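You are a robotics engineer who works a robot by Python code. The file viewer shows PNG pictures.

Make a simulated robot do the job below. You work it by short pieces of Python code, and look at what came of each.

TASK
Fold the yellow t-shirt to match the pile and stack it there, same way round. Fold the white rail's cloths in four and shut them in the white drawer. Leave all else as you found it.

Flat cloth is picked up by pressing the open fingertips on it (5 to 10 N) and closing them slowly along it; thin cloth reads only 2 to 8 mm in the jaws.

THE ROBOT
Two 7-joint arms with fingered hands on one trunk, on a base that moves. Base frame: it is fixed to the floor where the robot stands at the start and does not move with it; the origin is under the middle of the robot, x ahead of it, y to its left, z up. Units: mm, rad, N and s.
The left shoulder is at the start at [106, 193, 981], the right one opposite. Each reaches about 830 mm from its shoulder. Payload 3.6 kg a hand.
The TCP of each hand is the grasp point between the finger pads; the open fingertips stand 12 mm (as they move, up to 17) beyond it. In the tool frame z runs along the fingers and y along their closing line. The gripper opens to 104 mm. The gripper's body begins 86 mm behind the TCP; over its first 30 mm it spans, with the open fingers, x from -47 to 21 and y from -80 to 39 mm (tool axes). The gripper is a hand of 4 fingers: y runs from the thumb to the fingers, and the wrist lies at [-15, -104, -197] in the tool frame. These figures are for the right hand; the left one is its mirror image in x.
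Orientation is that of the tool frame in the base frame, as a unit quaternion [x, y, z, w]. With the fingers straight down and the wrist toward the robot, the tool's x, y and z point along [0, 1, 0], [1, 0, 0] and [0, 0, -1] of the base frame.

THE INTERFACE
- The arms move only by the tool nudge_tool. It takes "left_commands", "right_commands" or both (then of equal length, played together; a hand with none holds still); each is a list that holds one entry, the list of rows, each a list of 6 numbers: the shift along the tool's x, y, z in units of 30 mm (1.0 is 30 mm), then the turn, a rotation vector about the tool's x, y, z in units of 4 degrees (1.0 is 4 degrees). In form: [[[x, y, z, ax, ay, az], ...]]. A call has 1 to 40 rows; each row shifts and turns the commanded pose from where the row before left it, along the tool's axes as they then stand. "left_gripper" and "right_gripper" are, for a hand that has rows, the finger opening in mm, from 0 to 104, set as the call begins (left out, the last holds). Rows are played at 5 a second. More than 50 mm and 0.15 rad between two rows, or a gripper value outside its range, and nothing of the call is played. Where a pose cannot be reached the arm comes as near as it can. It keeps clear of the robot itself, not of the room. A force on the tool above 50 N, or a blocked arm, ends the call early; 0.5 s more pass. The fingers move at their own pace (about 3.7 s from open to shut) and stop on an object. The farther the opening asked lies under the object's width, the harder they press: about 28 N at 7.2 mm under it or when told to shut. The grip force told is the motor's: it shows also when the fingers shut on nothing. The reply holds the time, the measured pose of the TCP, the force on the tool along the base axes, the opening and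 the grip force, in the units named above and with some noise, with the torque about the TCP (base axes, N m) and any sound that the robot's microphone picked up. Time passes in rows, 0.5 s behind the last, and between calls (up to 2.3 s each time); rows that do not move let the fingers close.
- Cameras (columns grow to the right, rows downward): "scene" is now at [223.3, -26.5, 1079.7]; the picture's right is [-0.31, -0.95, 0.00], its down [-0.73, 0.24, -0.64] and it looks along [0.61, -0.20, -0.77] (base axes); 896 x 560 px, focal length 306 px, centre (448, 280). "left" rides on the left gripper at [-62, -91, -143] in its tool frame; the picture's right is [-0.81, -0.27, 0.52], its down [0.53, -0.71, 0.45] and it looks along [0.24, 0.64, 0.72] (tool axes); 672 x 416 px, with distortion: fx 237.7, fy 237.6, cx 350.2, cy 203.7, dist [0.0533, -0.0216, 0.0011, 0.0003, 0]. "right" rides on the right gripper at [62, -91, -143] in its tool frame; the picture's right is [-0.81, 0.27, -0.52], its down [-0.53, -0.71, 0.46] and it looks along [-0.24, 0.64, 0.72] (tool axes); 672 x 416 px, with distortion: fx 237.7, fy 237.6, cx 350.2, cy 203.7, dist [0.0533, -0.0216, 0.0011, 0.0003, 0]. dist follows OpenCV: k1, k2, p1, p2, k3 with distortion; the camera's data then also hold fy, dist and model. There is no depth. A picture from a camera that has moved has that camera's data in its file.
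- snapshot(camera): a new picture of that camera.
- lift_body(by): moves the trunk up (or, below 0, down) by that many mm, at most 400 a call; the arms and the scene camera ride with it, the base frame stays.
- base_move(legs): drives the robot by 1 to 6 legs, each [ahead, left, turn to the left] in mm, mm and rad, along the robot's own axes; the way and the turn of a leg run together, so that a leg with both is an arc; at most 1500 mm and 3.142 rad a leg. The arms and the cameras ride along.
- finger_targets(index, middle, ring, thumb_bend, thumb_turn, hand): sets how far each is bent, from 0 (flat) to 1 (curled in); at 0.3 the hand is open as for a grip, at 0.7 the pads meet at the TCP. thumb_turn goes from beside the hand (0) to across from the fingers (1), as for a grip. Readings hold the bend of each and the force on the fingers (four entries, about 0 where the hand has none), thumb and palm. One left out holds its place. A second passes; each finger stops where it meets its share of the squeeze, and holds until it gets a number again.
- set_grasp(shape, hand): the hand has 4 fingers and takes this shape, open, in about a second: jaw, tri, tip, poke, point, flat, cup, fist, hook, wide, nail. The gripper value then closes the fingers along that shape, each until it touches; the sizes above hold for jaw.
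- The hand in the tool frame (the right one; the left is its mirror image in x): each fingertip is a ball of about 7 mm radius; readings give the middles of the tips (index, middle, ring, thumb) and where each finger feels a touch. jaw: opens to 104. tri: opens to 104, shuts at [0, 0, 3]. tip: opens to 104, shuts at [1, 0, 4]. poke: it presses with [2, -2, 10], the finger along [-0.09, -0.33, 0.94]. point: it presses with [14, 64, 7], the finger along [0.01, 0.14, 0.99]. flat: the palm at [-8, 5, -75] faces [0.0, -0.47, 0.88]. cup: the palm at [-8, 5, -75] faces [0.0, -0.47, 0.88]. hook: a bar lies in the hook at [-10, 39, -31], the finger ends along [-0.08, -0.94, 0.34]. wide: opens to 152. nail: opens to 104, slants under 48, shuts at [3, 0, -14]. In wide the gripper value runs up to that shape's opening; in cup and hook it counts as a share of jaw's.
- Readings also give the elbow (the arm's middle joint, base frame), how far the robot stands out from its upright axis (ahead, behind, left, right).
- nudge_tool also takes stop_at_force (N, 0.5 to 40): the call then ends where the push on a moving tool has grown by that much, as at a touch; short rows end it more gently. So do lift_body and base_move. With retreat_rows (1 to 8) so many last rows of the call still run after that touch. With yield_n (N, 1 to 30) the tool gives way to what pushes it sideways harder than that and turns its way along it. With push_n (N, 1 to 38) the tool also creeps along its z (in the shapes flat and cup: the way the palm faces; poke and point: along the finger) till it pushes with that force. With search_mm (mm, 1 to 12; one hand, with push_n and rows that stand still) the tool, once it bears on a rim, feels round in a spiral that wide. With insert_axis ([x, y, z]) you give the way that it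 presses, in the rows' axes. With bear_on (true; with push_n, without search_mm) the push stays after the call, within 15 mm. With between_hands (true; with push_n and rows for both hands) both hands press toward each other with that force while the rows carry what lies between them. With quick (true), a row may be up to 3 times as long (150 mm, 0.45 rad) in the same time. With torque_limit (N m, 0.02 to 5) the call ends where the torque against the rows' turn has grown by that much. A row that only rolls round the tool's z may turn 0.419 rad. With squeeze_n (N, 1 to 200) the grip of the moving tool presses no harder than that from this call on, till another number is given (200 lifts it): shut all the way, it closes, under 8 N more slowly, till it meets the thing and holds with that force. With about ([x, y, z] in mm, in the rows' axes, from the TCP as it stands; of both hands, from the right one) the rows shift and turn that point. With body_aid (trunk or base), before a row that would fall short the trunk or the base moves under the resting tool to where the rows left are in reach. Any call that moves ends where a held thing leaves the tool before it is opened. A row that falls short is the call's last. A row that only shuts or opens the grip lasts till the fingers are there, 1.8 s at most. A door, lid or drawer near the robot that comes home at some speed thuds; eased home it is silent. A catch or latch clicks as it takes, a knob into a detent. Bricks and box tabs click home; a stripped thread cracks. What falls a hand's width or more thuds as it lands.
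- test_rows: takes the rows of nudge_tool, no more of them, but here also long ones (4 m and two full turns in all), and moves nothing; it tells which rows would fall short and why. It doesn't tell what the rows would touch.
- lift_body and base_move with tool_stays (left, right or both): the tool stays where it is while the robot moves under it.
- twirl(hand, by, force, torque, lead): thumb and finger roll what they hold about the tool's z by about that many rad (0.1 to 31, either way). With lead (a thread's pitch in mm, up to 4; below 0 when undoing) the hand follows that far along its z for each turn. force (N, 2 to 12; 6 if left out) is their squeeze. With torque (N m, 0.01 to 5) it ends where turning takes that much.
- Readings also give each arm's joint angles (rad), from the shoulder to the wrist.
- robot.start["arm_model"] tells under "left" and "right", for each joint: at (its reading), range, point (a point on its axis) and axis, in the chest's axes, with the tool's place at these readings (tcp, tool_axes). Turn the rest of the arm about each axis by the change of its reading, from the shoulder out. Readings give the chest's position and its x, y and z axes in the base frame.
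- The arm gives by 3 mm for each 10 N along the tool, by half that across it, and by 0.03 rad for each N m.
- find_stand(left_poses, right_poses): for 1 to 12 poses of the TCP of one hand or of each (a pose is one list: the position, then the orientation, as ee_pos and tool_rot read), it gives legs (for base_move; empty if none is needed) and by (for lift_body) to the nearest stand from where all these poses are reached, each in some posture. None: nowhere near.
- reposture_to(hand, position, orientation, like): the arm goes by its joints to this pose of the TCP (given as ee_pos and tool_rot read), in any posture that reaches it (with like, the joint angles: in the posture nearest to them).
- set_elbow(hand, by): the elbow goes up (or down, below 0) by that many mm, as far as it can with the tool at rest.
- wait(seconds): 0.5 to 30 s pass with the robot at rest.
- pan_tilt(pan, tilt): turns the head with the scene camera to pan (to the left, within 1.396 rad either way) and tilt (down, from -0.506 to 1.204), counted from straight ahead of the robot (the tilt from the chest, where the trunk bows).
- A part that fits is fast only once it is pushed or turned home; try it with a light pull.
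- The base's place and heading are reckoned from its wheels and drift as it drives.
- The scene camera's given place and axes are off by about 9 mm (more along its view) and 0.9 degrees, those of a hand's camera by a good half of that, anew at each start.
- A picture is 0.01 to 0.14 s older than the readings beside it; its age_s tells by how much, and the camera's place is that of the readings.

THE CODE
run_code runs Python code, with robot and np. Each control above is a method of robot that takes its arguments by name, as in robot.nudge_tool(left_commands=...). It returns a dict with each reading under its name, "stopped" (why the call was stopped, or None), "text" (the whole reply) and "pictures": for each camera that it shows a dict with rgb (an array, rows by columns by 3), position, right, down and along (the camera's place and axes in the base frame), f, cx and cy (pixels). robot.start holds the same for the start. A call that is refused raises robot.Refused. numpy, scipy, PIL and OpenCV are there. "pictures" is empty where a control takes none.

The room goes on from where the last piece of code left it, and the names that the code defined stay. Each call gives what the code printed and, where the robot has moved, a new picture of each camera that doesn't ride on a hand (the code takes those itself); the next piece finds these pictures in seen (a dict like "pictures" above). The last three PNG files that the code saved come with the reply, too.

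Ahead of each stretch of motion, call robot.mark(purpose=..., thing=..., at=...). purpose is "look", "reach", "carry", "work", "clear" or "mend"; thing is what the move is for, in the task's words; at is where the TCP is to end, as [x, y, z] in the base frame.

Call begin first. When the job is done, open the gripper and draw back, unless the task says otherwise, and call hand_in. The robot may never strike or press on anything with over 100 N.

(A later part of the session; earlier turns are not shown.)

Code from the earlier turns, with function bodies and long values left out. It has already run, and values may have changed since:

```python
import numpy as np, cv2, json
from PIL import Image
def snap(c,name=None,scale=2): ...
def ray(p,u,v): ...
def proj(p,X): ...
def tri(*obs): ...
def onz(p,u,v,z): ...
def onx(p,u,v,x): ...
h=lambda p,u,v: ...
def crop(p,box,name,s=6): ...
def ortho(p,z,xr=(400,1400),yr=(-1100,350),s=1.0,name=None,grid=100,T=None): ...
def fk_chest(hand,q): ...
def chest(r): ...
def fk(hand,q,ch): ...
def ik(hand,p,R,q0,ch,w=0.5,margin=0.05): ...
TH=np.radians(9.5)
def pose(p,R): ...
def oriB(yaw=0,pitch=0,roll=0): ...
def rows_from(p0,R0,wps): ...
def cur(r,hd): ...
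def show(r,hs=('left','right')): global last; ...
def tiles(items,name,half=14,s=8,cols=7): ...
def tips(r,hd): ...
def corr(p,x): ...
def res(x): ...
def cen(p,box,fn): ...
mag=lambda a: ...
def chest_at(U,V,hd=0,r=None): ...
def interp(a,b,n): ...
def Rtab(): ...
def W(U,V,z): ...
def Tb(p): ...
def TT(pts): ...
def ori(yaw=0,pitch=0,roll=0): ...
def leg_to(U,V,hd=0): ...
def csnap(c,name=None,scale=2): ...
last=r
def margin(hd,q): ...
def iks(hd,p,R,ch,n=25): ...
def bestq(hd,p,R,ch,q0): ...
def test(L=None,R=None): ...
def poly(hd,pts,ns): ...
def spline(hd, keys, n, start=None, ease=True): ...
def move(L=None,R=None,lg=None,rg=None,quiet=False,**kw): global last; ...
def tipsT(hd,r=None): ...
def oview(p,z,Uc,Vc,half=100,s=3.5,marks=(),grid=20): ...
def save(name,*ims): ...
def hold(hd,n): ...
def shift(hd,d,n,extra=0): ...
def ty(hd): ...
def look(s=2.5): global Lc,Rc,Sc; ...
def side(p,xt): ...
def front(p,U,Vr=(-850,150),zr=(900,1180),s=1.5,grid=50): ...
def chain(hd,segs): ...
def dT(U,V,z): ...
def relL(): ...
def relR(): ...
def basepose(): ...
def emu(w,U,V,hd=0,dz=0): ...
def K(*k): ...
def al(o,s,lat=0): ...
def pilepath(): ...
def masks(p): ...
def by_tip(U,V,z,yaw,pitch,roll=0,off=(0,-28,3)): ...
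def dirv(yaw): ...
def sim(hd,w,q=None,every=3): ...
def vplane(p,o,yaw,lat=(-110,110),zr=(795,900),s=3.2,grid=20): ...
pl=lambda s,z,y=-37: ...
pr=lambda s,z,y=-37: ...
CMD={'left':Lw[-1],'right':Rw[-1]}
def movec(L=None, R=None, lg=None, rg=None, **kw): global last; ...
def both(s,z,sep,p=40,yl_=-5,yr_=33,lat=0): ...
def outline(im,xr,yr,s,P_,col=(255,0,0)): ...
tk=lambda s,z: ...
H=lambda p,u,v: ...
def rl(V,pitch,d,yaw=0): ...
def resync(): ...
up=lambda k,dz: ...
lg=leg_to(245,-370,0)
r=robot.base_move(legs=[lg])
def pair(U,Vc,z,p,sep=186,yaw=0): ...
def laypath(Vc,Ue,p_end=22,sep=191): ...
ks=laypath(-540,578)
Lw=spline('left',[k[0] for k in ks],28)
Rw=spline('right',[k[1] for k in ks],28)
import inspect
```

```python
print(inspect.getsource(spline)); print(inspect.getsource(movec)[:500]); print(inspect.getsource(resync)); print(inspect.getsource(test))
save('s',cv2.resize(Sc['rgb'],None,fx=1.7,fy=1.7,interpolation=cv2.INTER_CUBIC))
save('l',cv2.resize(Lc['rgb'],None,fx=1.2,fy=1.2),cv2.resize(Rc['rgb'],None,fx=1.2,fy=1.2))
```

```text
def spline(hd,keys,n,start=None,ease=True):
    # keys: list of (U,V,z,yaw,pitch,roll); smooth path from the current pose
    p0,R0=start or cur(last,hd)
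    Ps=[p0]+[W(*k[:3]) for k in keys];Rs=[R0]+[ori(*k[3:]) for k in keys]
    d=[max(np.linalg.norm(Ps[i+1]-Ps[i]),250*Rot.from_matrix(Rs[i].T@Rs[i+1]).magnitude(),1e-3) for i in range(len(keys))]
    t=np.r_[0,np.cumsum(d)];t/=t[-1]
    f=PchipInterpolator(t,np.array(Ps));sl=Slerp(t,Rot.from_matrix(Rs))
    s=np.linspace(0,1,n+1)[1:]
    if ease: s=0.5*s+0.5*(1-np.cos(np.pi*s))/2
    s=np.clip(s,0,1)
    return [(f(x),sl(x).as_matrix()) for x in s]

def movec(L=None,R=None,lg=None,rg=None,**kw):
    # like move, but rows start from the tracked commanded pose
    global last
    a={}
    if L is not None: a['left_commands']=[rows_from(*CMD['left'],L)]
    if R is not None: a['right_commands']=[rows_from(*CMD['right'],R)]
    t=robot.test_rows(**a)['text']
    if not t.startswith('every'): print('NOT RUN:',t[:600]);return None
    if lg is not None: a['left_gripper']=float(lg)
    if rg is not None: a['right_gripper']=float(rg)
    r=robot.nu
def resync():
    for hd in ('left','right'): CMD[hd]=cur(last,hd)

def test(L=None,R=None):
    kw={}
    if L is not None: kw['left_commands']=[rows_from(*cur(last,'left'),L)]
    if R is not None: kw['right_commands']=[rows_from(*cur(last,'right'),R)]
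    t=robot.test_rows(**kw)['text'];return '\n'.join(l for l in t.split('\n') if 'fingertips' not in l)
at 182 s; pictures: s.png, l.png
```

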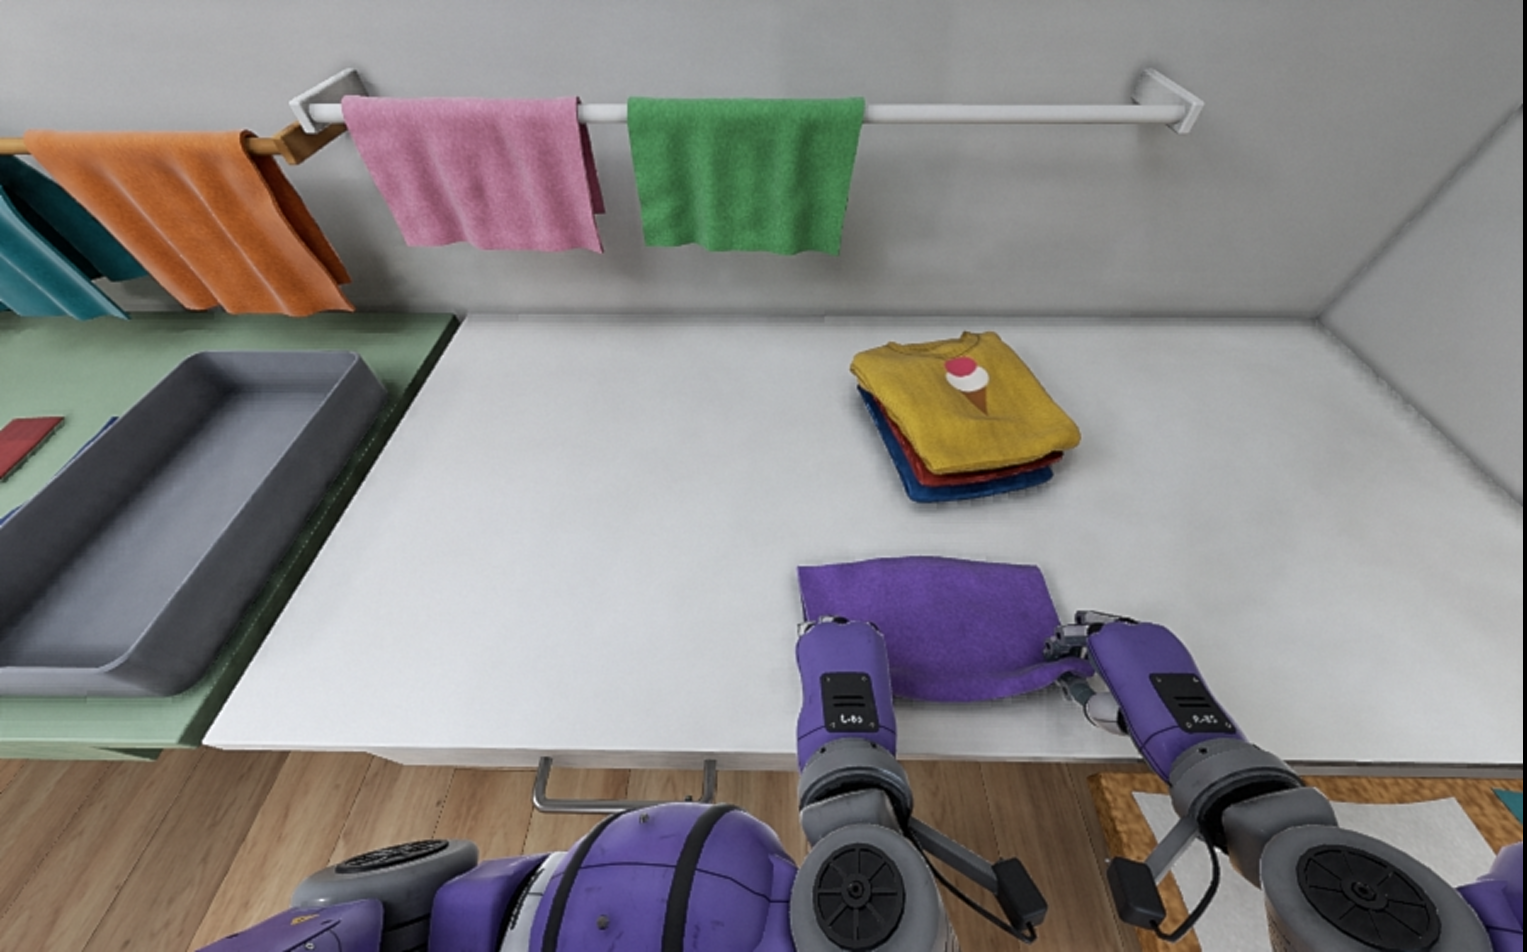

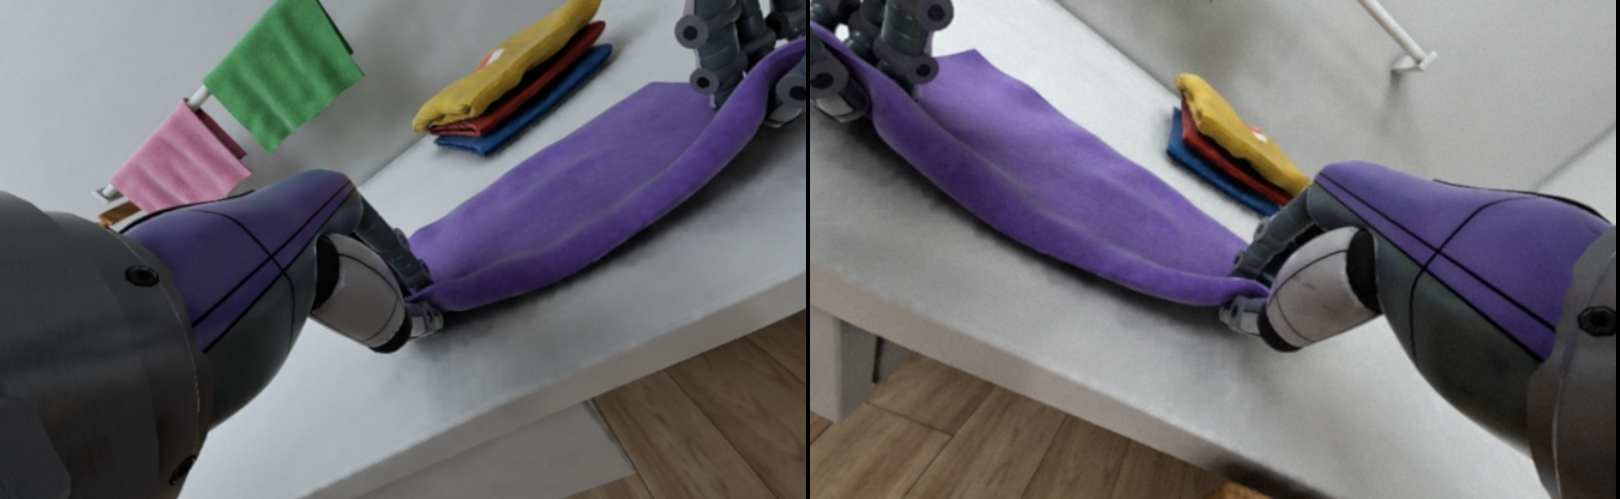

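```python
VLg,VRg=-259,-446
def relpath(hd,V,U0=578,z0=819,p=22):
    return spline(hd,[(U0-22,V,z0+3,0,p)],8,start=CMD[hd],ease=False)
wl=relpath('left',-445);wr=relpath('right',-636)
wl2=spline('left',[(548,-443,850,0,24),(570,-400,930,0,32),(720,-300,1060,0,50),rl(VLg,65,-110)],24,start=wl[-1])
wr2=spline('right',[(548,-634,850,0,24),(570,-595,930,0,35),(720,-490,1040,0,62),rl(VRg,85,-110)],24,start=wr[-1])
print(test(wl+wl2,wr+wr2))
o=sim('left',wl+wl2);
for x in o[::3]: print(x[0].round(),x[1].round(),x[2].round(),x[3].round(2))
o=sim('right',wr+wr2)
for x in o[::3]: print(x[0].round(),x[1].round(),x[2].round(),x[3].round(2))
```

```text
left hand would fall short: row 16, 17, 18, 19, 20 (row 16: joint 4 at its end (1 is at the shoulder); short by 20.0 mm and 0.017 rad; another posture of the arm reaches the last pose; with body_aid the robot looks for a place from which the rows are in reach)
right hand would fall short: row 8, 9, 10, 11, 12, 13, 14, 15, 16 (row 8: joint 4 at its end (1 is at the shoulder); short by 4.0 mm and 0.0 rad; another posture of the arm reaches the last pose; with body_aid the robot looks for a place from which the rows are in reach)
left min z elbow/forearm/wrist [872, 884, 963] max err 21.0 end q [ 1.2   0.33 -0.53  1.87 -0.42 -0.85  0.83] end elbow [532.4 -89.7 966.9]
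[ 396. -154.  874.] [ 405. -250.  885.] [ 404. -430.  963.] [ 0.73  0.17 -1.45  2.13 -0.78 -1.78  1.22]
[ 393. -155.  873.] [ 399. -251.  885.] [ 396. -430.  964.] [ 0.72  0.16 -1.47  2.14 -0.8  -1.79  1.21]
[ 389. -156.  872.] [ 393. -252.  884.] [ 388. -430.  965.] [ 0.71  0.16 -1.49  2.15 -0.82 -1.81  1.21]
[ 389. -163.  872.] [ 388. -258.  892.] [ 372. -428.  988.] [ 0.71  0.14 -1.52  2.22 -0.88 -1.88  1.15]
[ 408. -157.  877.] [ 402. -248.  910.] [ 372. -403. 1026.] [ 0.77  0.16 -1.52  2.38 -0.95 -1.96  1.02]
[ 429. -142.  886.] [ 423. -230.  927.] [ 391. -374. 1056.] [ 0.84  0.21 -1.44  2.51 -0.99 -1.95  0.89]
[ 412. -142.  880.] [ 435. -221.  931.] [ 450. -352. 1076.] [ 0.75  0.2  -1.09  2.51 -0.95 -1.66  0.72]
[ 441. -104.  898.] [ 480. -172.  954.] [ 515. -294. 1103.] [ 0.83  0.3  -0.75  2.51 -0.62 -1.44  0.68]
[474. -77. 925.] [ 524. -138.  980.] [ 576. -262. 1123.] [ 0.96  0.38 -0.59  2.38 -0.42 -1.27  0.72]
[504. -76. 946.] [ 566. -130.  996.] [ 644. -249. 1131.] [ 1.08  0.38 -0.54  2.15 -0.38 -1.06  0.77]
[526. -86. 963.] [ 598. -134. 1007.] [ 698. -245. 1133.] [ 1.17  0.35 -0.53  1.93 -0.41 -0.89  0.82]
right min z elbow/forearm/wrist [1005, 988, 950] max err 45.3 end q [ 1.45  0.53 -1.25  1.67 -1.12 -1.11  1.84] end elbow [ 552.3 -697.1 1023.4]
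[ 340. -872. 1138.] [ 368. -812. 1067.] [ 404. -651.  963.] [ 1.46  1.51 -2.17  2.49 -0.73 -1.12  1.98]
[ 336. -873. 1140.] [ 361. -813. 1068.] [ 396. -651.  964.] [ 1.45  1.52 -2.18  2.51 -0.76 -1.13  1.98]
[ 331. -873. 1142.] [ 355. -814. 1069.] [ 388. -652.  964.] [ 1.42  1.53 -2.19  2.51 -0.8  -1.13  2.  ]
[ 313. -875. 1155.] [ 335. -820. 1079.] [ 370. -665.  964.] [ 1.29  1.6  -2.11  2.51 -0.99 -1.1   2.1 ]
[ 316. -875. 1153.] [ 334. -819. 1076.] [ 363. -663.  961.] [ 1.1   1.59 -1.97  2.51 -1.24 -1.21  2.21]
[ 349. -863. 1096.] [ 365. -792. 1032.] [ 382. -616.  950.] [ 0.97  1.38 -1.78  2.51 -1.32 -1.42  2.04]
[ 404. -818. 1018.] [ 428. -729.  988.] [ 446. -535.  975.] [ 0.99  1.04 -1.5   2.51 -1.14 -1.51  1.66]
[ 455. -787. 1009.] [ 486. -695. 1005.] [ 502. -502. 1035.] [ 1.15  0.89 -1.3   2.51 -0.85 -1.47  1.43]
[ 494. -759. 1010.] [ 535. -671. 1008.] [ 572. -481. 1037.] [ 1.27  0.76 -1.26  2.28 -0.87 -1.35  1.49]
[ 524. -730. 1015.] [ 579. -651. 1010.] [ 645. -468. 1030.] [ 1.36  0.65 -1.25  2.   -0.97 -1.22  1.62]
[ 547. -704. 1021.] [ 613. -634. 1012.] [ 705. -462. 1023.] [ 1.43  0.55 -1.25  1.74 -1.08 -1.12  1.79]
at 182 s; pictures: scene
```

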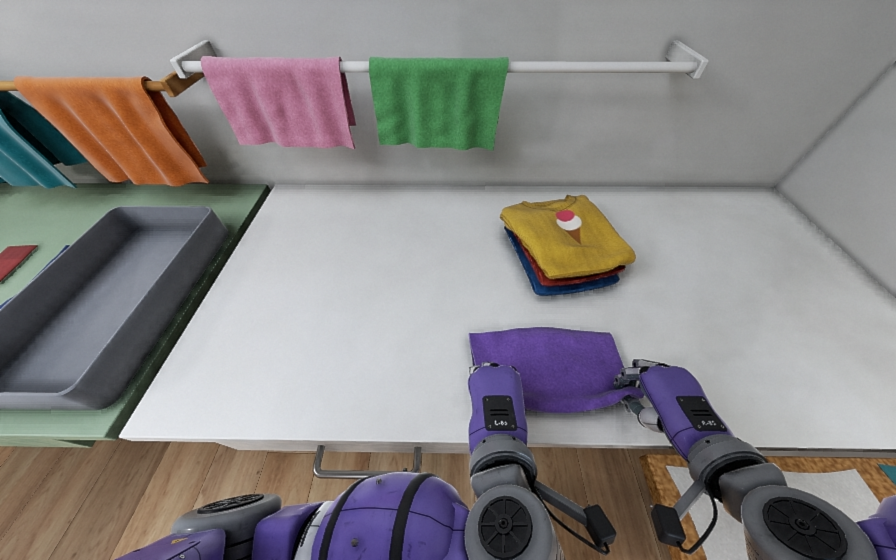

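```python
wl=spline('left',[(560,-445,822,0,12)],9,start=CMD['left'],ease=False);wr=spline('right',[(560,-636,822,0,10)],9,start=CMD['right'],ease=False)
wl2=spline('left',[(558,-443,850,0,12),(610,-405,920,0,22),(760,-300,1060,0,46),rl(VLg,65,-110)],22,start=wl[-1])
wr2=spline('right',[(558,-635,850,0,8),(615,-600,920,0,20),(770,-490,1040,0,56),rl(VRg,85,-110)],22,start=wr[-1])
print(test(wl+wl2,wr+wr2))
o=sim('left',wl+wl2);
for x in o[::3]: print(x[0].round(),x[1].round(),x[2].round(),x[3].round(2))
o=sim('right',wr+wr2)
for x in o[::3]: print(x[0].round(),x[1].round(),x[2].round(),x[3].round(2))
```

```text
right hand would fall short: row 4, 6, 8, 10, 11, 12, 13, 14, 15, 16, 18 (row 4: joint 4 at its end (1 is at the shoulder); short by 4.0 mm and 0.017 rad; another posture of the arm reaches the last pose; with body_aid the robot looks for a place from which the rows are in reach)
left min z elbow/forearm/wrist [872, 886, 966] max err 0.6 end q [ 1.32  0.49 -0.73  1.87 -0.43 -0.93  1.07] end elbow [ 542.9  -49.6 1001.6]
[ 397. -155.  874.] [ 407. -251.  886.] [ 408. -430.  966.] [ 0.73  0.16 -1.44  2.14 -0.75 -1.78  1.2 ]
[ 396. -160.  874.] [ 407. -254.  890.] [ 411. -430.  977.] [ 0.72  0.15 -1.41  2.16 -0.7  -1.81  1.17]
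[ 394. -164.  873.] [ 407. -258.  893.] [ 414. -430.  987.] [ 0.71  0.13 -1.38  2.18 -0.65 -1.85  1.14]
[ 396. -174.  873.] [ 409. -266.  900.] [ 415. -429. 1008.] [ 0.72  0.1  -1.36  2.22 -0.62 -1.91  1.09]
[ 418. -176.  880.] [ 426. -264.  918.] [ 418. -415. 1044.] [ 0.79  0.1  -1.34  2.33 -0.65 -1.99  1.  ]
[ 454. -149.  896.] [ 463. -234.  942.] [ 449. -378. 1074.] [ 0.91  0.18 -1.23  2.44 -0.61 -1.96  0.92]
[ 484. -106.  921.] [ 499. -188.  970.] [ 486. -332. 1102.] [ 1.01  0.31 -1.05  2.51 -0.5  -1.85  0.87]
[498. -58. 951.] [ 528. -137.  998.] [ 537. -289. 1120.] [ 1.09  0.47 -0.87  2.47 -0.37 -1.62  0.89]
[511. -36. 976.] [ 558. -110. 1018.] [ 600. -264. 1130.] [ 1.18  0.54 -0.77  2.29 -0.32 -1.35  0.94]
[528. -37. 992.] [ 589. -102. 1029.] [ 664. -250. 1134.] [ 1.26  0.53 -0.74  2.07 -0.36 -1.11  1.  ]
[ 543.  -50. 1002.] [ 614. -106. 1034.] [ 712. -244. 1133.] [ 1.32  0.49 -0.73  1.87 -0.43 -0.93  1.07]
right min z elbow/forearm/wrist [1082, 1056, 967] max err 49.7 end q [ 1.71  0.56 -1.61  1.67 -0.96 -1.31  1.97] end elbow [ 576.5 -705.1 1081.5]
[ 340. -873. 1140.] [ 368. -813. 1069.] [ 409. -651.  967.] [ 1.48  1.51 -2.15  2.5  -0.68 -1.1   1.95]
[ 332. -874. 1145.] [ 366. -815. 1076.] [ 414. -654.  976.] [ 1.48  1.54 -2.12  2.51 -0.57 -1.04  1.89]
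[ 326. -875. 1151.] [ 364. -818. 1083.] [ 421. -660.  982.] [ 1.44  1.57 -2.03  2.51 -0.45 -0.96  1.83]
[ 311. -876. 1166.] [ 359. -824. 1099.] [ 434. -674.  998.] [ 1.4   1.64 -1.89  2.51 -0.28 -0.82  1.73]
[ 297. -875. 1187.] [ 356. -830. 1125.] [ 452. -692. 1025.] [ 1.31  1.72 -1.65  2.51 -0.19 -0.65  1.71]
[ 336. -874. 1159.] [ 400. -818. 1115.] [ 495. -660. 1048.] [ 1.59  1.57 -1.72  2.51 -0.1  -0.79  1.65]
[ 444. -841. 1114.] [ 483. -759. 1080.] [ 515. -570. 1042.] [ 1.65  1.18 -1.77  2.51 -0.38 -1.33  1.74]
[ 497. -802. 1091.] [ 525. -711. 1075.] [ 530. -515. 1068.] [ 1.62  0.96 -1.61  2.5  -0.44 -1.55  1.6 ]
[ 533. -767. 1084.] [ 570. -680. 1066.] [ 595. -487. 1051.] [ 1.66  0.8  -1.6   2.23 -0.64 -1.47  1.67]
[ 558. -735. 1082.] [ 610. -656. 1060.] [ 664. -470. 1034.] [ 1.69  0.67 -1.6   1.93 -0.82 -1.37  1.81]
[ 576. -705. 1082.] [ 639. -636. 1056.] [ 720. -461. 1021.] [ 1.71  0.56 -1.61  1.67 -0.96 -1.31  1.97]
at 182 s; pictures: scene
```

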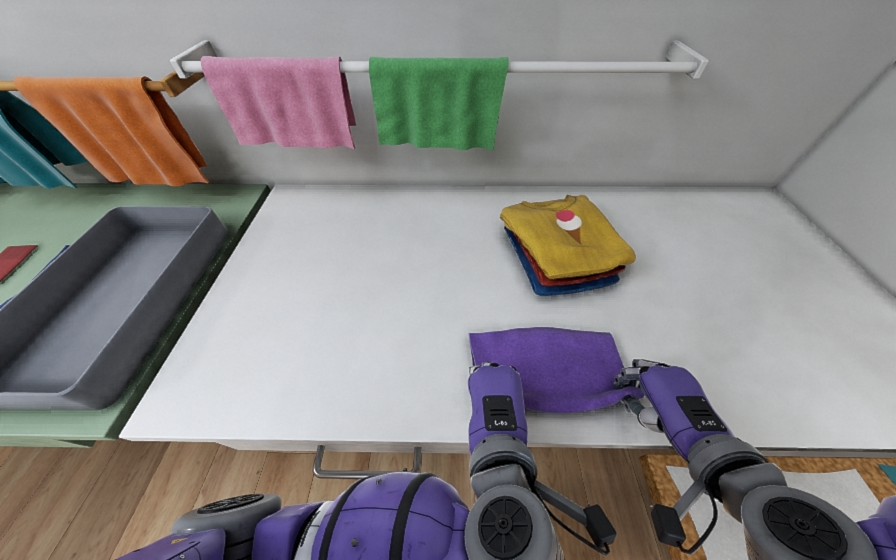

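```python
wl=spline('left',[(561,-445,822,0,13)],9,start=CMD['left'],ease=False);wr=spline('right',[(561,-636,822,7,14)],9,start=CMD['right'],ease=False)
wl2=spline('left',[(560,-443,850,0,13),(615,-410,920,0,24),(760,-300,1060,0,46),rl(VLg,65,-110)],22,start=wl[-1])
wr2=spline('right',[(562,-636,850,15,20),(630,-615,912,14,32),(780,-500,1030,3,58),rl(VRg,85,-110)],22,start=wr[-1])
print(test(wl+wl2,wr+wr2))
o=sim('right',wr+wr2)
for x in o[::3]: print(x[0].round(),x[1].round(),x[2].round(),x[3].round(2))
for a,b in list(zip(wl+wl2,wr+wr2))[::3]: print(Tb(a[0]).round(),Tb(b[0]).round())
```

```text
right hand would fall short: row 8, 13, 17, 19 (row 8: joint 4 at its end (1 is at the shoulder); short by 3.0 mm and 0.017 rad; another posture of the arm reaches the last pose; with body_aid the robot looks for a place from which the rows are in reach)
right min z elbow/forearm/wrist [1085, 1059, 966] max err 10.2 end q [ 1.73  0.56 -1.63  1.67 -0.95 -1.33  1.97] end elbow [ 578.  -705.  1085.5]
[ 338. -873. 1140.] [ 367. -814. 1070.] [ 408. -653.  966.] [ 1.48  1.52 -2.16  2.49 -0.7  -1.09  1.96]
[ 326. -874. 1149.] [ 360. -817. 1079.] [ 410. -659.  974.] [ 1.5   1.57 -2.14  2.51 -0.64 -0.99  1.9 ]
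[ 315. -875. 1157.] [ 354. -821. 1087.] [ 413. -667.  981.] [ 1.5   1.61 -2.11  2.51 -0.57 -0.89  1.83]
[ 298. -875. 1169.] [ 341. -826. 1098.] [ 412. -680.  989.] [ 1.48  1.68 -2.06  2.51 -0.59 -0.76  1.81]
[ 272. -873. 1188.] [ 322. -832. 1116.] [ 409. -700. 1001.] [ 1.47  1.79 -2.    2.51 -0.85 -0.6   1.98]
[ 304. -876. 1172.] [ 361. -827. 1112.] [ 454. -682. 1018.] [ 1.5   1.68 -1.85  2.51 -0.76 -0.69  1.96]
[ 379. -866. 1135.] [ 430. -798. 1090.] [ 496. -624. 1028.] [ 1.58  1.41 -1.8   2.51 -0.65 -1.01  1.86]
[ 472. -823. 1103.] [ 510. -738. 1075.] [ 538. -547. 1045.] [ 1.64  1.07 -1.7   2.45 -0.57 -1.35  1.73]
[ 525. -778. 1090.] [ 567. -694. 1066.] [ 600. -503. 1039.] [ 1.68  0.84 -1.65  2.21 -0.69 -1.4   1.75]
[ 558. -738. 1086.] [ 610. -661. 1061.] [ 667. -476. 1028.] [ 1.7   0.68 -1.64  1.92 -0.84 -1.36  1.86]
[ 578. -705. 1086.] [ 640. -636. 1059.] [ 720. -461. 1021.] [ 1.73  0.56 -1.63  1.67 -0.95 -1.33  1.97]
[ 576. -445.  819.] [ 576. -636.  819.]
[ 570. -445.  820.] [ 570. -636.  820.]
[ 565. -445.  821.] [ 565. -636.  821.]
[ 560. -444.  836.] [ 561. -636.  831.]
[ 578. -431.  885.] [ 572. -634.  867.]
[ 632. -398.  939.] [ 636. -612.  917.]
[ 688. -350.  999.] [ 695. -568.  967.]
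[ 751. -304. 1053.] [ 757. -514. 1014.]
[ 820. -279. 1096.] [ 822. -480. 1056.]
[ 886. -265. 1126.] [ 882. -458. 1087.]
[ 935. -259. 1144.] [ 925. -446. 1107.]
at 182 s; pictures: scene
```

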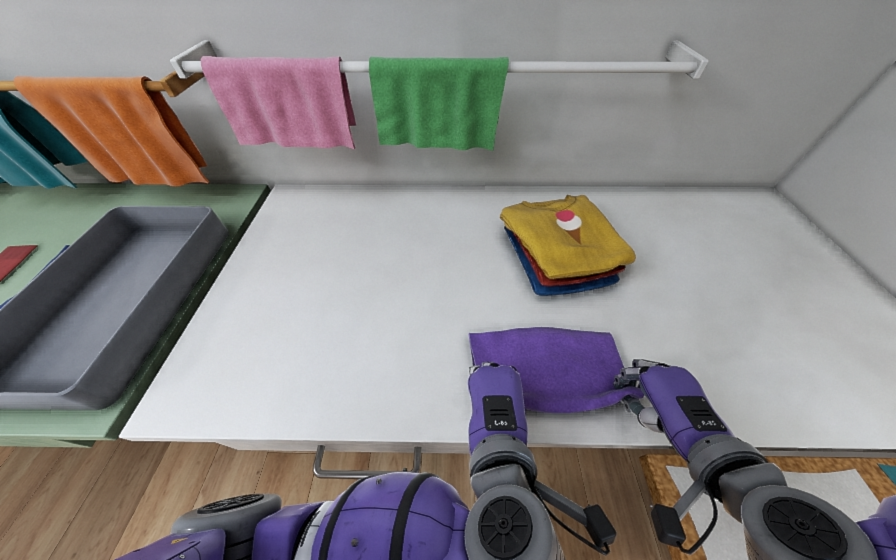

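```python
wl=spline('left',[(561,-445,822,0,13)],9,start=CMD['left'],ease=False);wr=spline('right',[(562,-638,823,10,17)],9,start=CMD['right'],ease=False)
wl2=spline('left',[(560,-443,850,0,13),(625,-410,920,0,24),(770,-300,1060,0,46),rl(VLg,65,-110)],22,start=wl[-1])
wr2=spline('right',[(567,-642,851,20,22),(648,-622,912,17,33),(790,-505,1030,4,58),rl(VRg,85,-110)],22,start=wr[-1])
t=test(wl+wl2,wr+wr2);print(t)
if t.startswith('every'):
    robot.mark(purpose='clear',thing='purple cloth',at=W(562,-638,823).tolist())
    r=movec(wl,wr,46,46,squeeze_n=200)
    look()
```

```text
every row is in reach
stopped: None t 183.9
  left [ 561.5 -445.2  822.1] err [ 0.5 -0.2  0.1] F [-0.3, 0.5, 0.0] open 46.5 grip 0.0 q [ 0.72  0.13 -1.38  2.18 -0.62 -1.87  1.14]
  right [ 562.7 -638.9  822.5] err [ 0.7 -0.9 -0.5] F [-0.1, 0.0, -0.2] open 47.6 grip 0.0 q [ 1.49  1.66 -2.1   2.49 -0.65 -0.78  1.84]
at 184 s; pictures: scene, h.png
```

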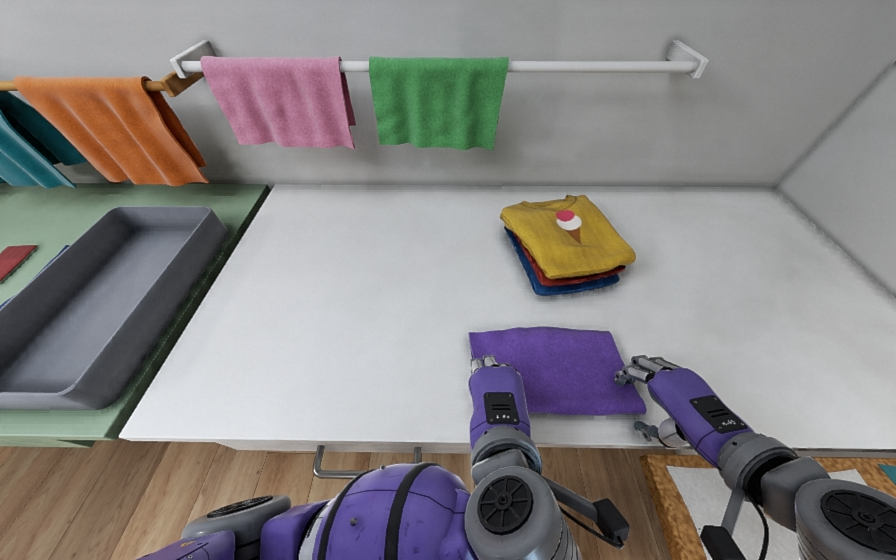

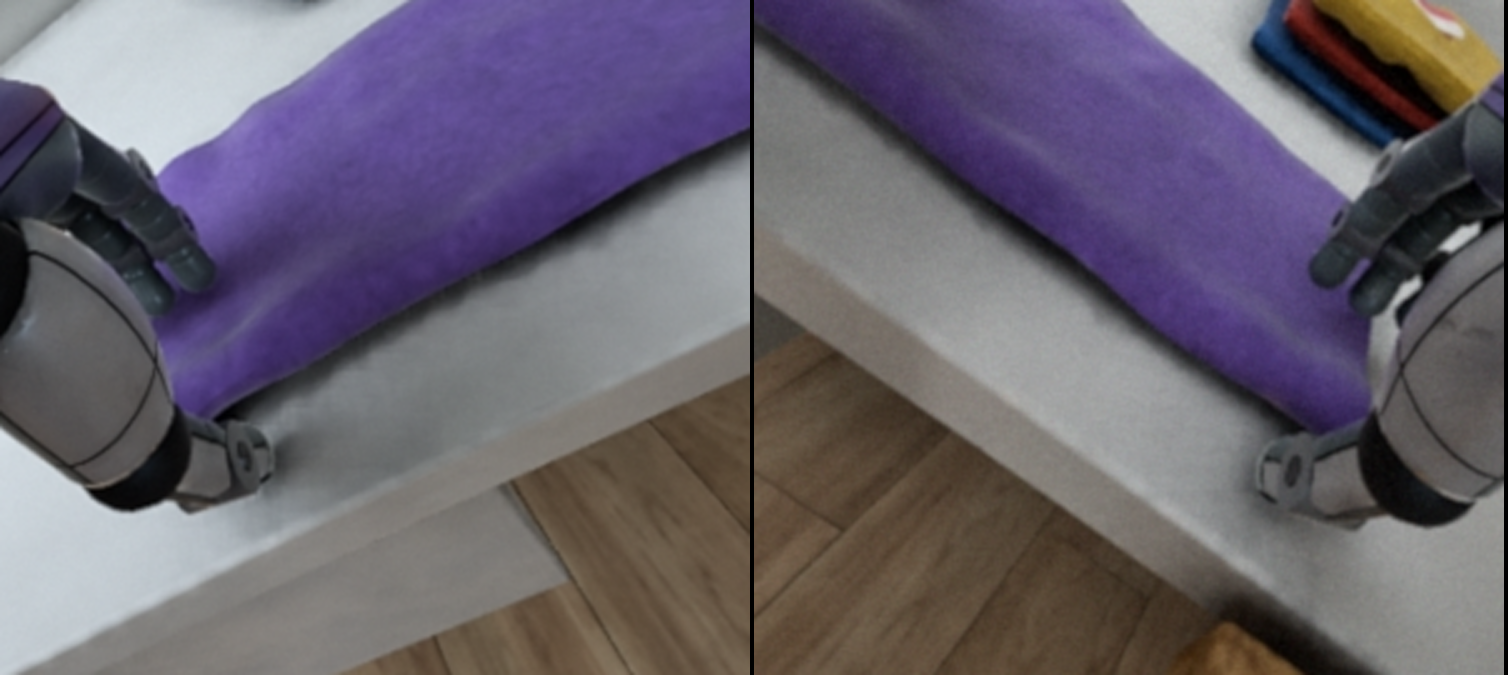

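```python
robot.mark(purpose='reach',thing='green cloth',at=W(*rl(VRg,85,2)[:3]).tolist())
r=movec(wl2,wr2,38,38)
look()
save('p',oview(Sc,803,620,-540,half=150,s=3))
```

```text
stopped: None t 188.8
  left [ 935.6 -259.6 1144.1] err [ 0.3 -0.6 -0.2] F [-0.2, 0.5, -0.2] open 36.1 grip 0.0 q [ 1.22  0.37 -0.57  1.87 -0.43 -0.87  0.88]
  right [ 925.3 -446.2 1107.4] err [-0.1 -0.2  0. ] F [-0.4, 0.1, -0.4] open 36.3 grip 0.2 q [ 1.77  0.56 -1.69  1.67 -0.93 -1.36  2.  ]
at 189 s; pictures: scene, h.png, p.png
```

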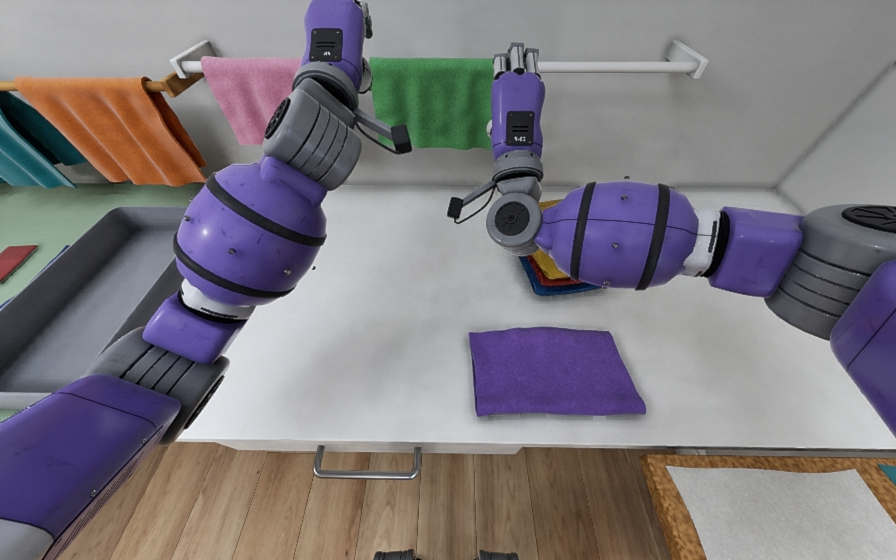

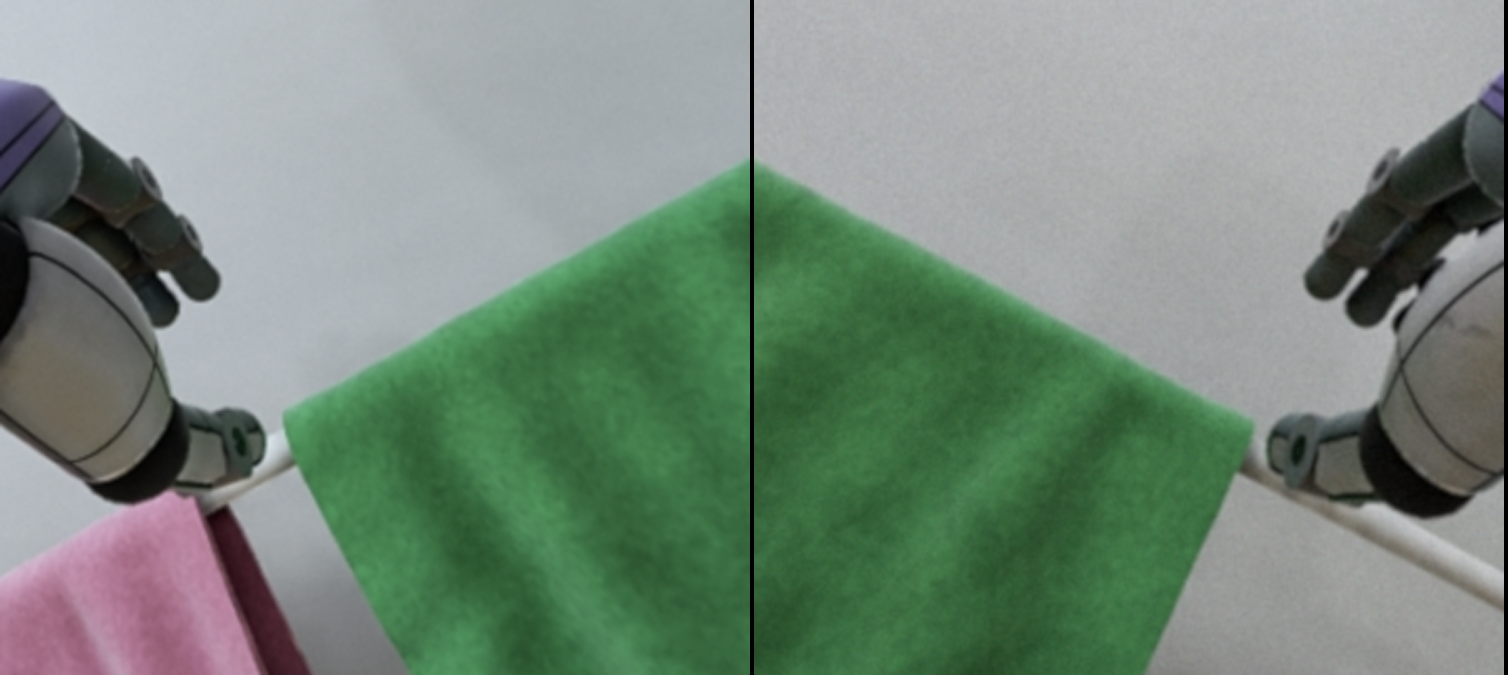

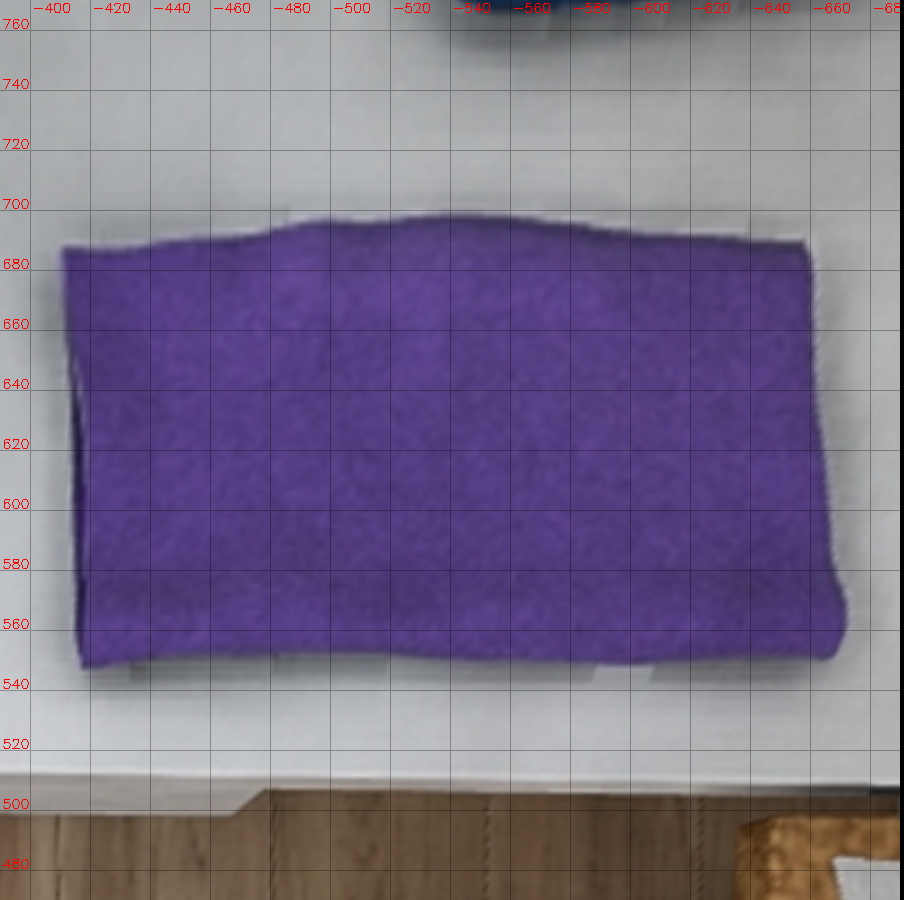

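```python
save('f',front(Lc,1028,Vr=(-520,-180),zr=(930,1140),s=2.2,grid=20),front(Rc,1028,Vr=(-520,-180),zr=(930,1140),s=2.2,grid=20))
save('l',cv2.resize(Lc['rgb'],None,fx=1.2,fy=1.2),cv2.resize(Rc['rgb'],None,fx=1.2,fy=1.2))
```

```text
at 189 s; pictures: f.png, l.png
```

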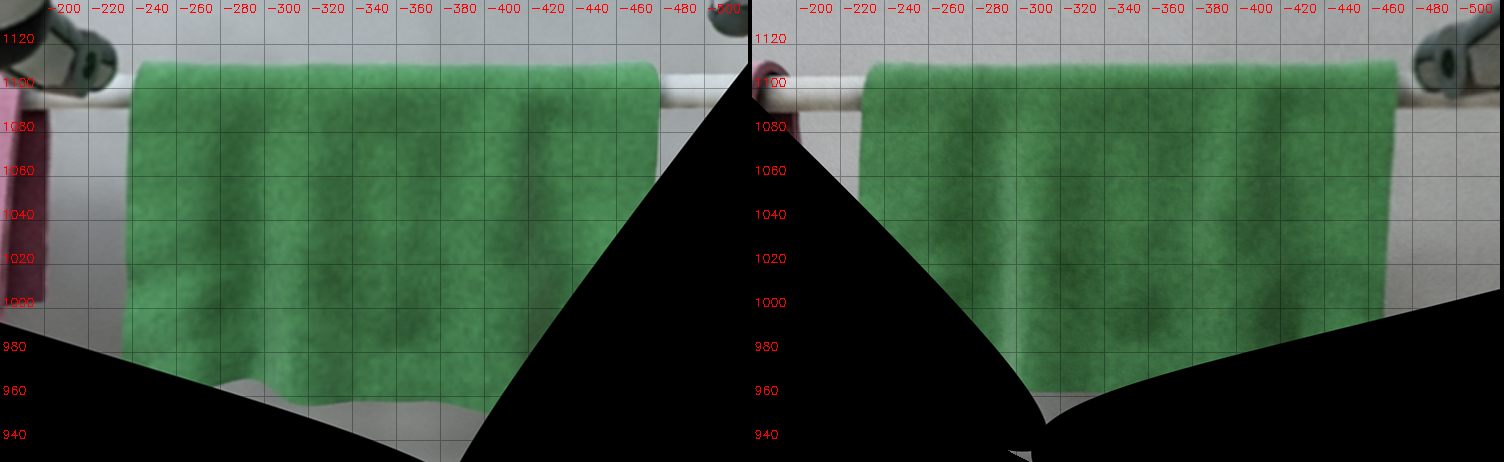

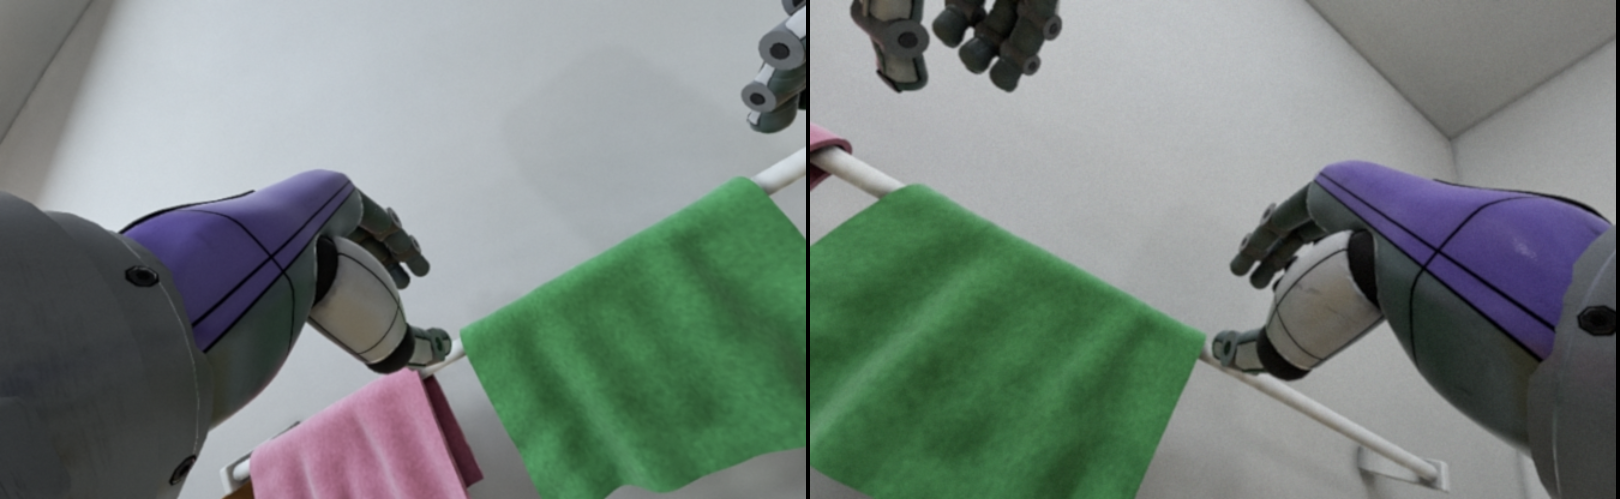

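```python
VLg,VRg=-263,-449;PL,PR=66,86
wl=spline('left',[up(rl(VLg,PL,-32),2.5)],6,start=CMD['left'],ease=False);wr=spline('right',[rl(VRg,PR,-32)],6,start=CMD['right'],ease=False)
r=movec(wl,wr)
look()
def railmarks(p,Vs):
    im=p['rgb'].copy()
    return im
print(tipsT('left'));print(tipsT('right'))
save('f',front(Lc,1035,Vr=(-420,-200),zr=(1030,1160),s=3.3,grid=10),front(Rc,1035,Vr=(-520,-300),zr=(1030,1160),s=3.3,grid=10))
```

```text
stopped: None t 190.4
  left [1005.7 -263.9 1113.4] err [-0.1 -0.9  0.1] F [-0.2, 0.5, -0.2] open 36.1 grip 0.1 q [ 1.29  0.26 -0.56  1.5  -0.61 -0.62  1.03]
  right [1003.2 -448.9 1100.6] err [0.1 0.1 0.6] F [-0.2, -0.2, 0.0] open 36.3 grip 0.1 q [ 1.79  0.39 -1.7   1.24 -0.97 -1.21  2.24]
[[1020.2 -270.3 1134.8]
 [1020.2 -253.1 1135.3]
 [1016.7 -235.7 1138. ]
 [ 998.1 -263.6 1087.4]]
[[1008.3 -443.2 1125.9]
 [1008.8 -459.4 1126. ]
 [1006.3 -476.8 1128.4]
 [1004.8 -448.9 1074.1]]
at 190 s; pictures: scene, h.png, f.png
```

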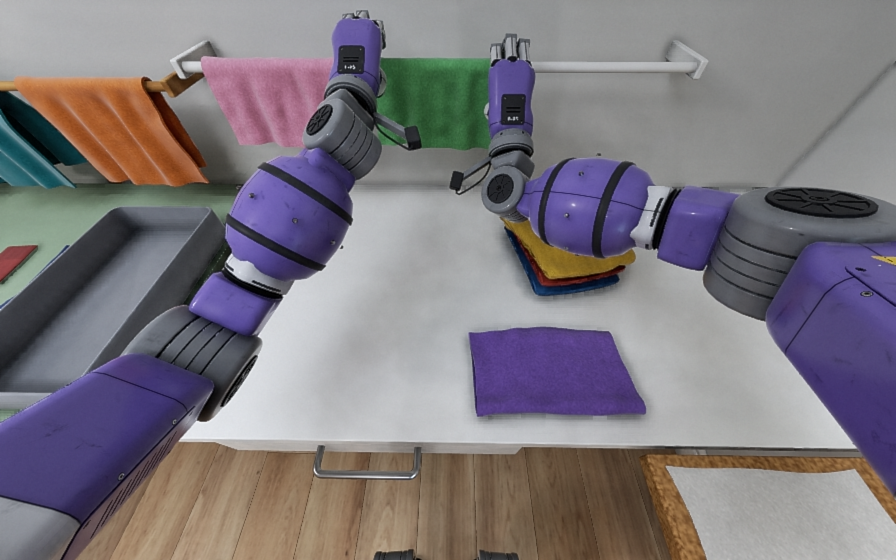

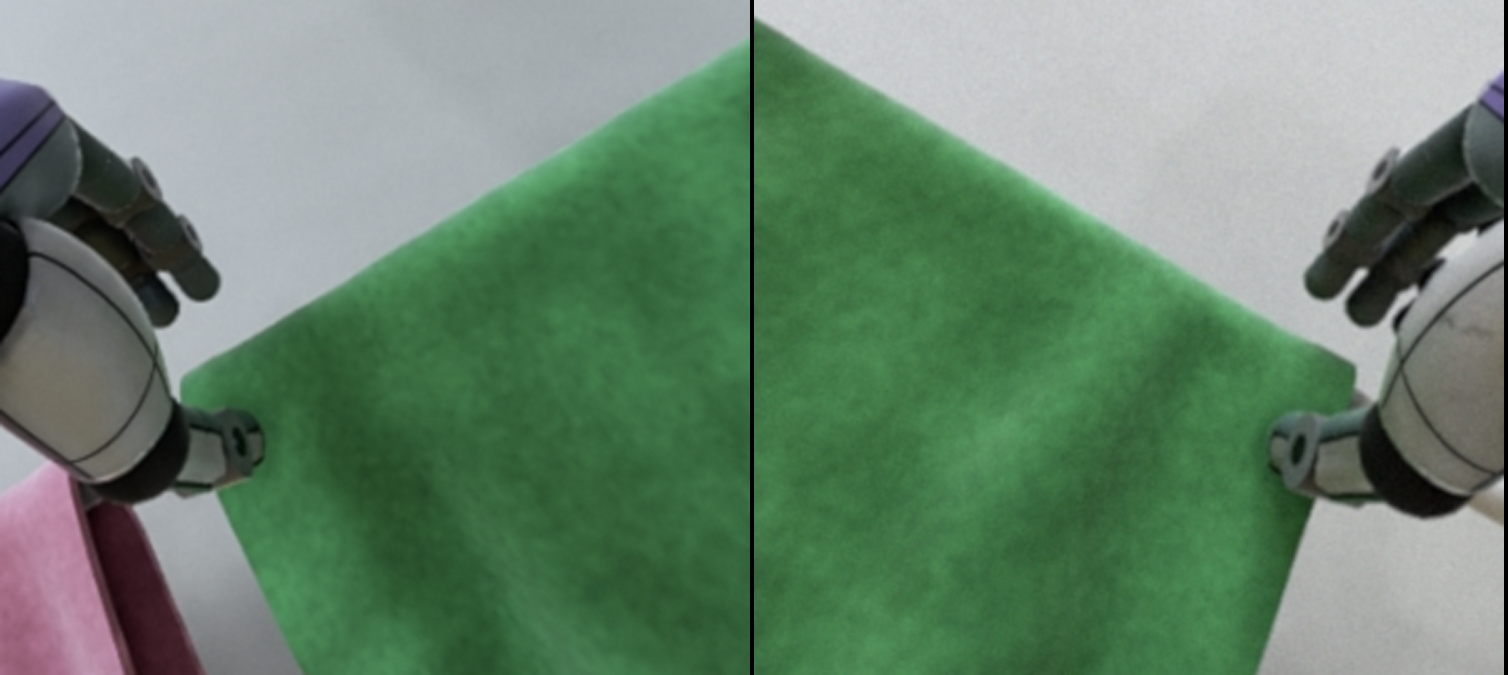

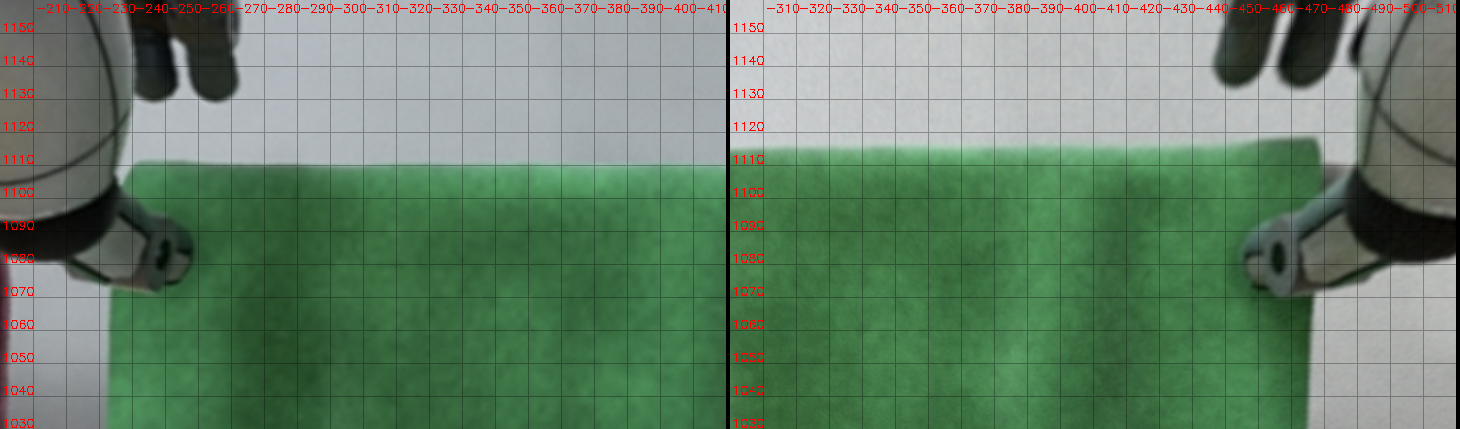

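```python
wl=spline('left',[up(rl(VLg,PL,2),2.5)],8,start=CMD['left'],ease=False);wr=spline('right',[up(rl(VRg,PR,2),1.5)],8,start=CMD['right'],ease=False)
r=movec(wl,wr,stop_at_force=5)
look()
```

```text
stopped: None t 192.6
  left [1036.6 -263.2 1099.5] err [-0.2 -0.2  0. ] F [-0.4, 0.2, -0.2] open 36.1 grip 0.1 q [ 1.33  0.19 -0.52  1.31 -0.72 -0.5   1.11]
  right [1036.7 -448.8 1099.1] err [-0.3  0.2 -0.1] F [-0.5, -0.2, -0.4] open 36.3 grip 0.0 q [ 1.79  0.3  -1.69  1.   -1.01 -1.12  2.35]
at 193 s; pictures: scene, h.png
```

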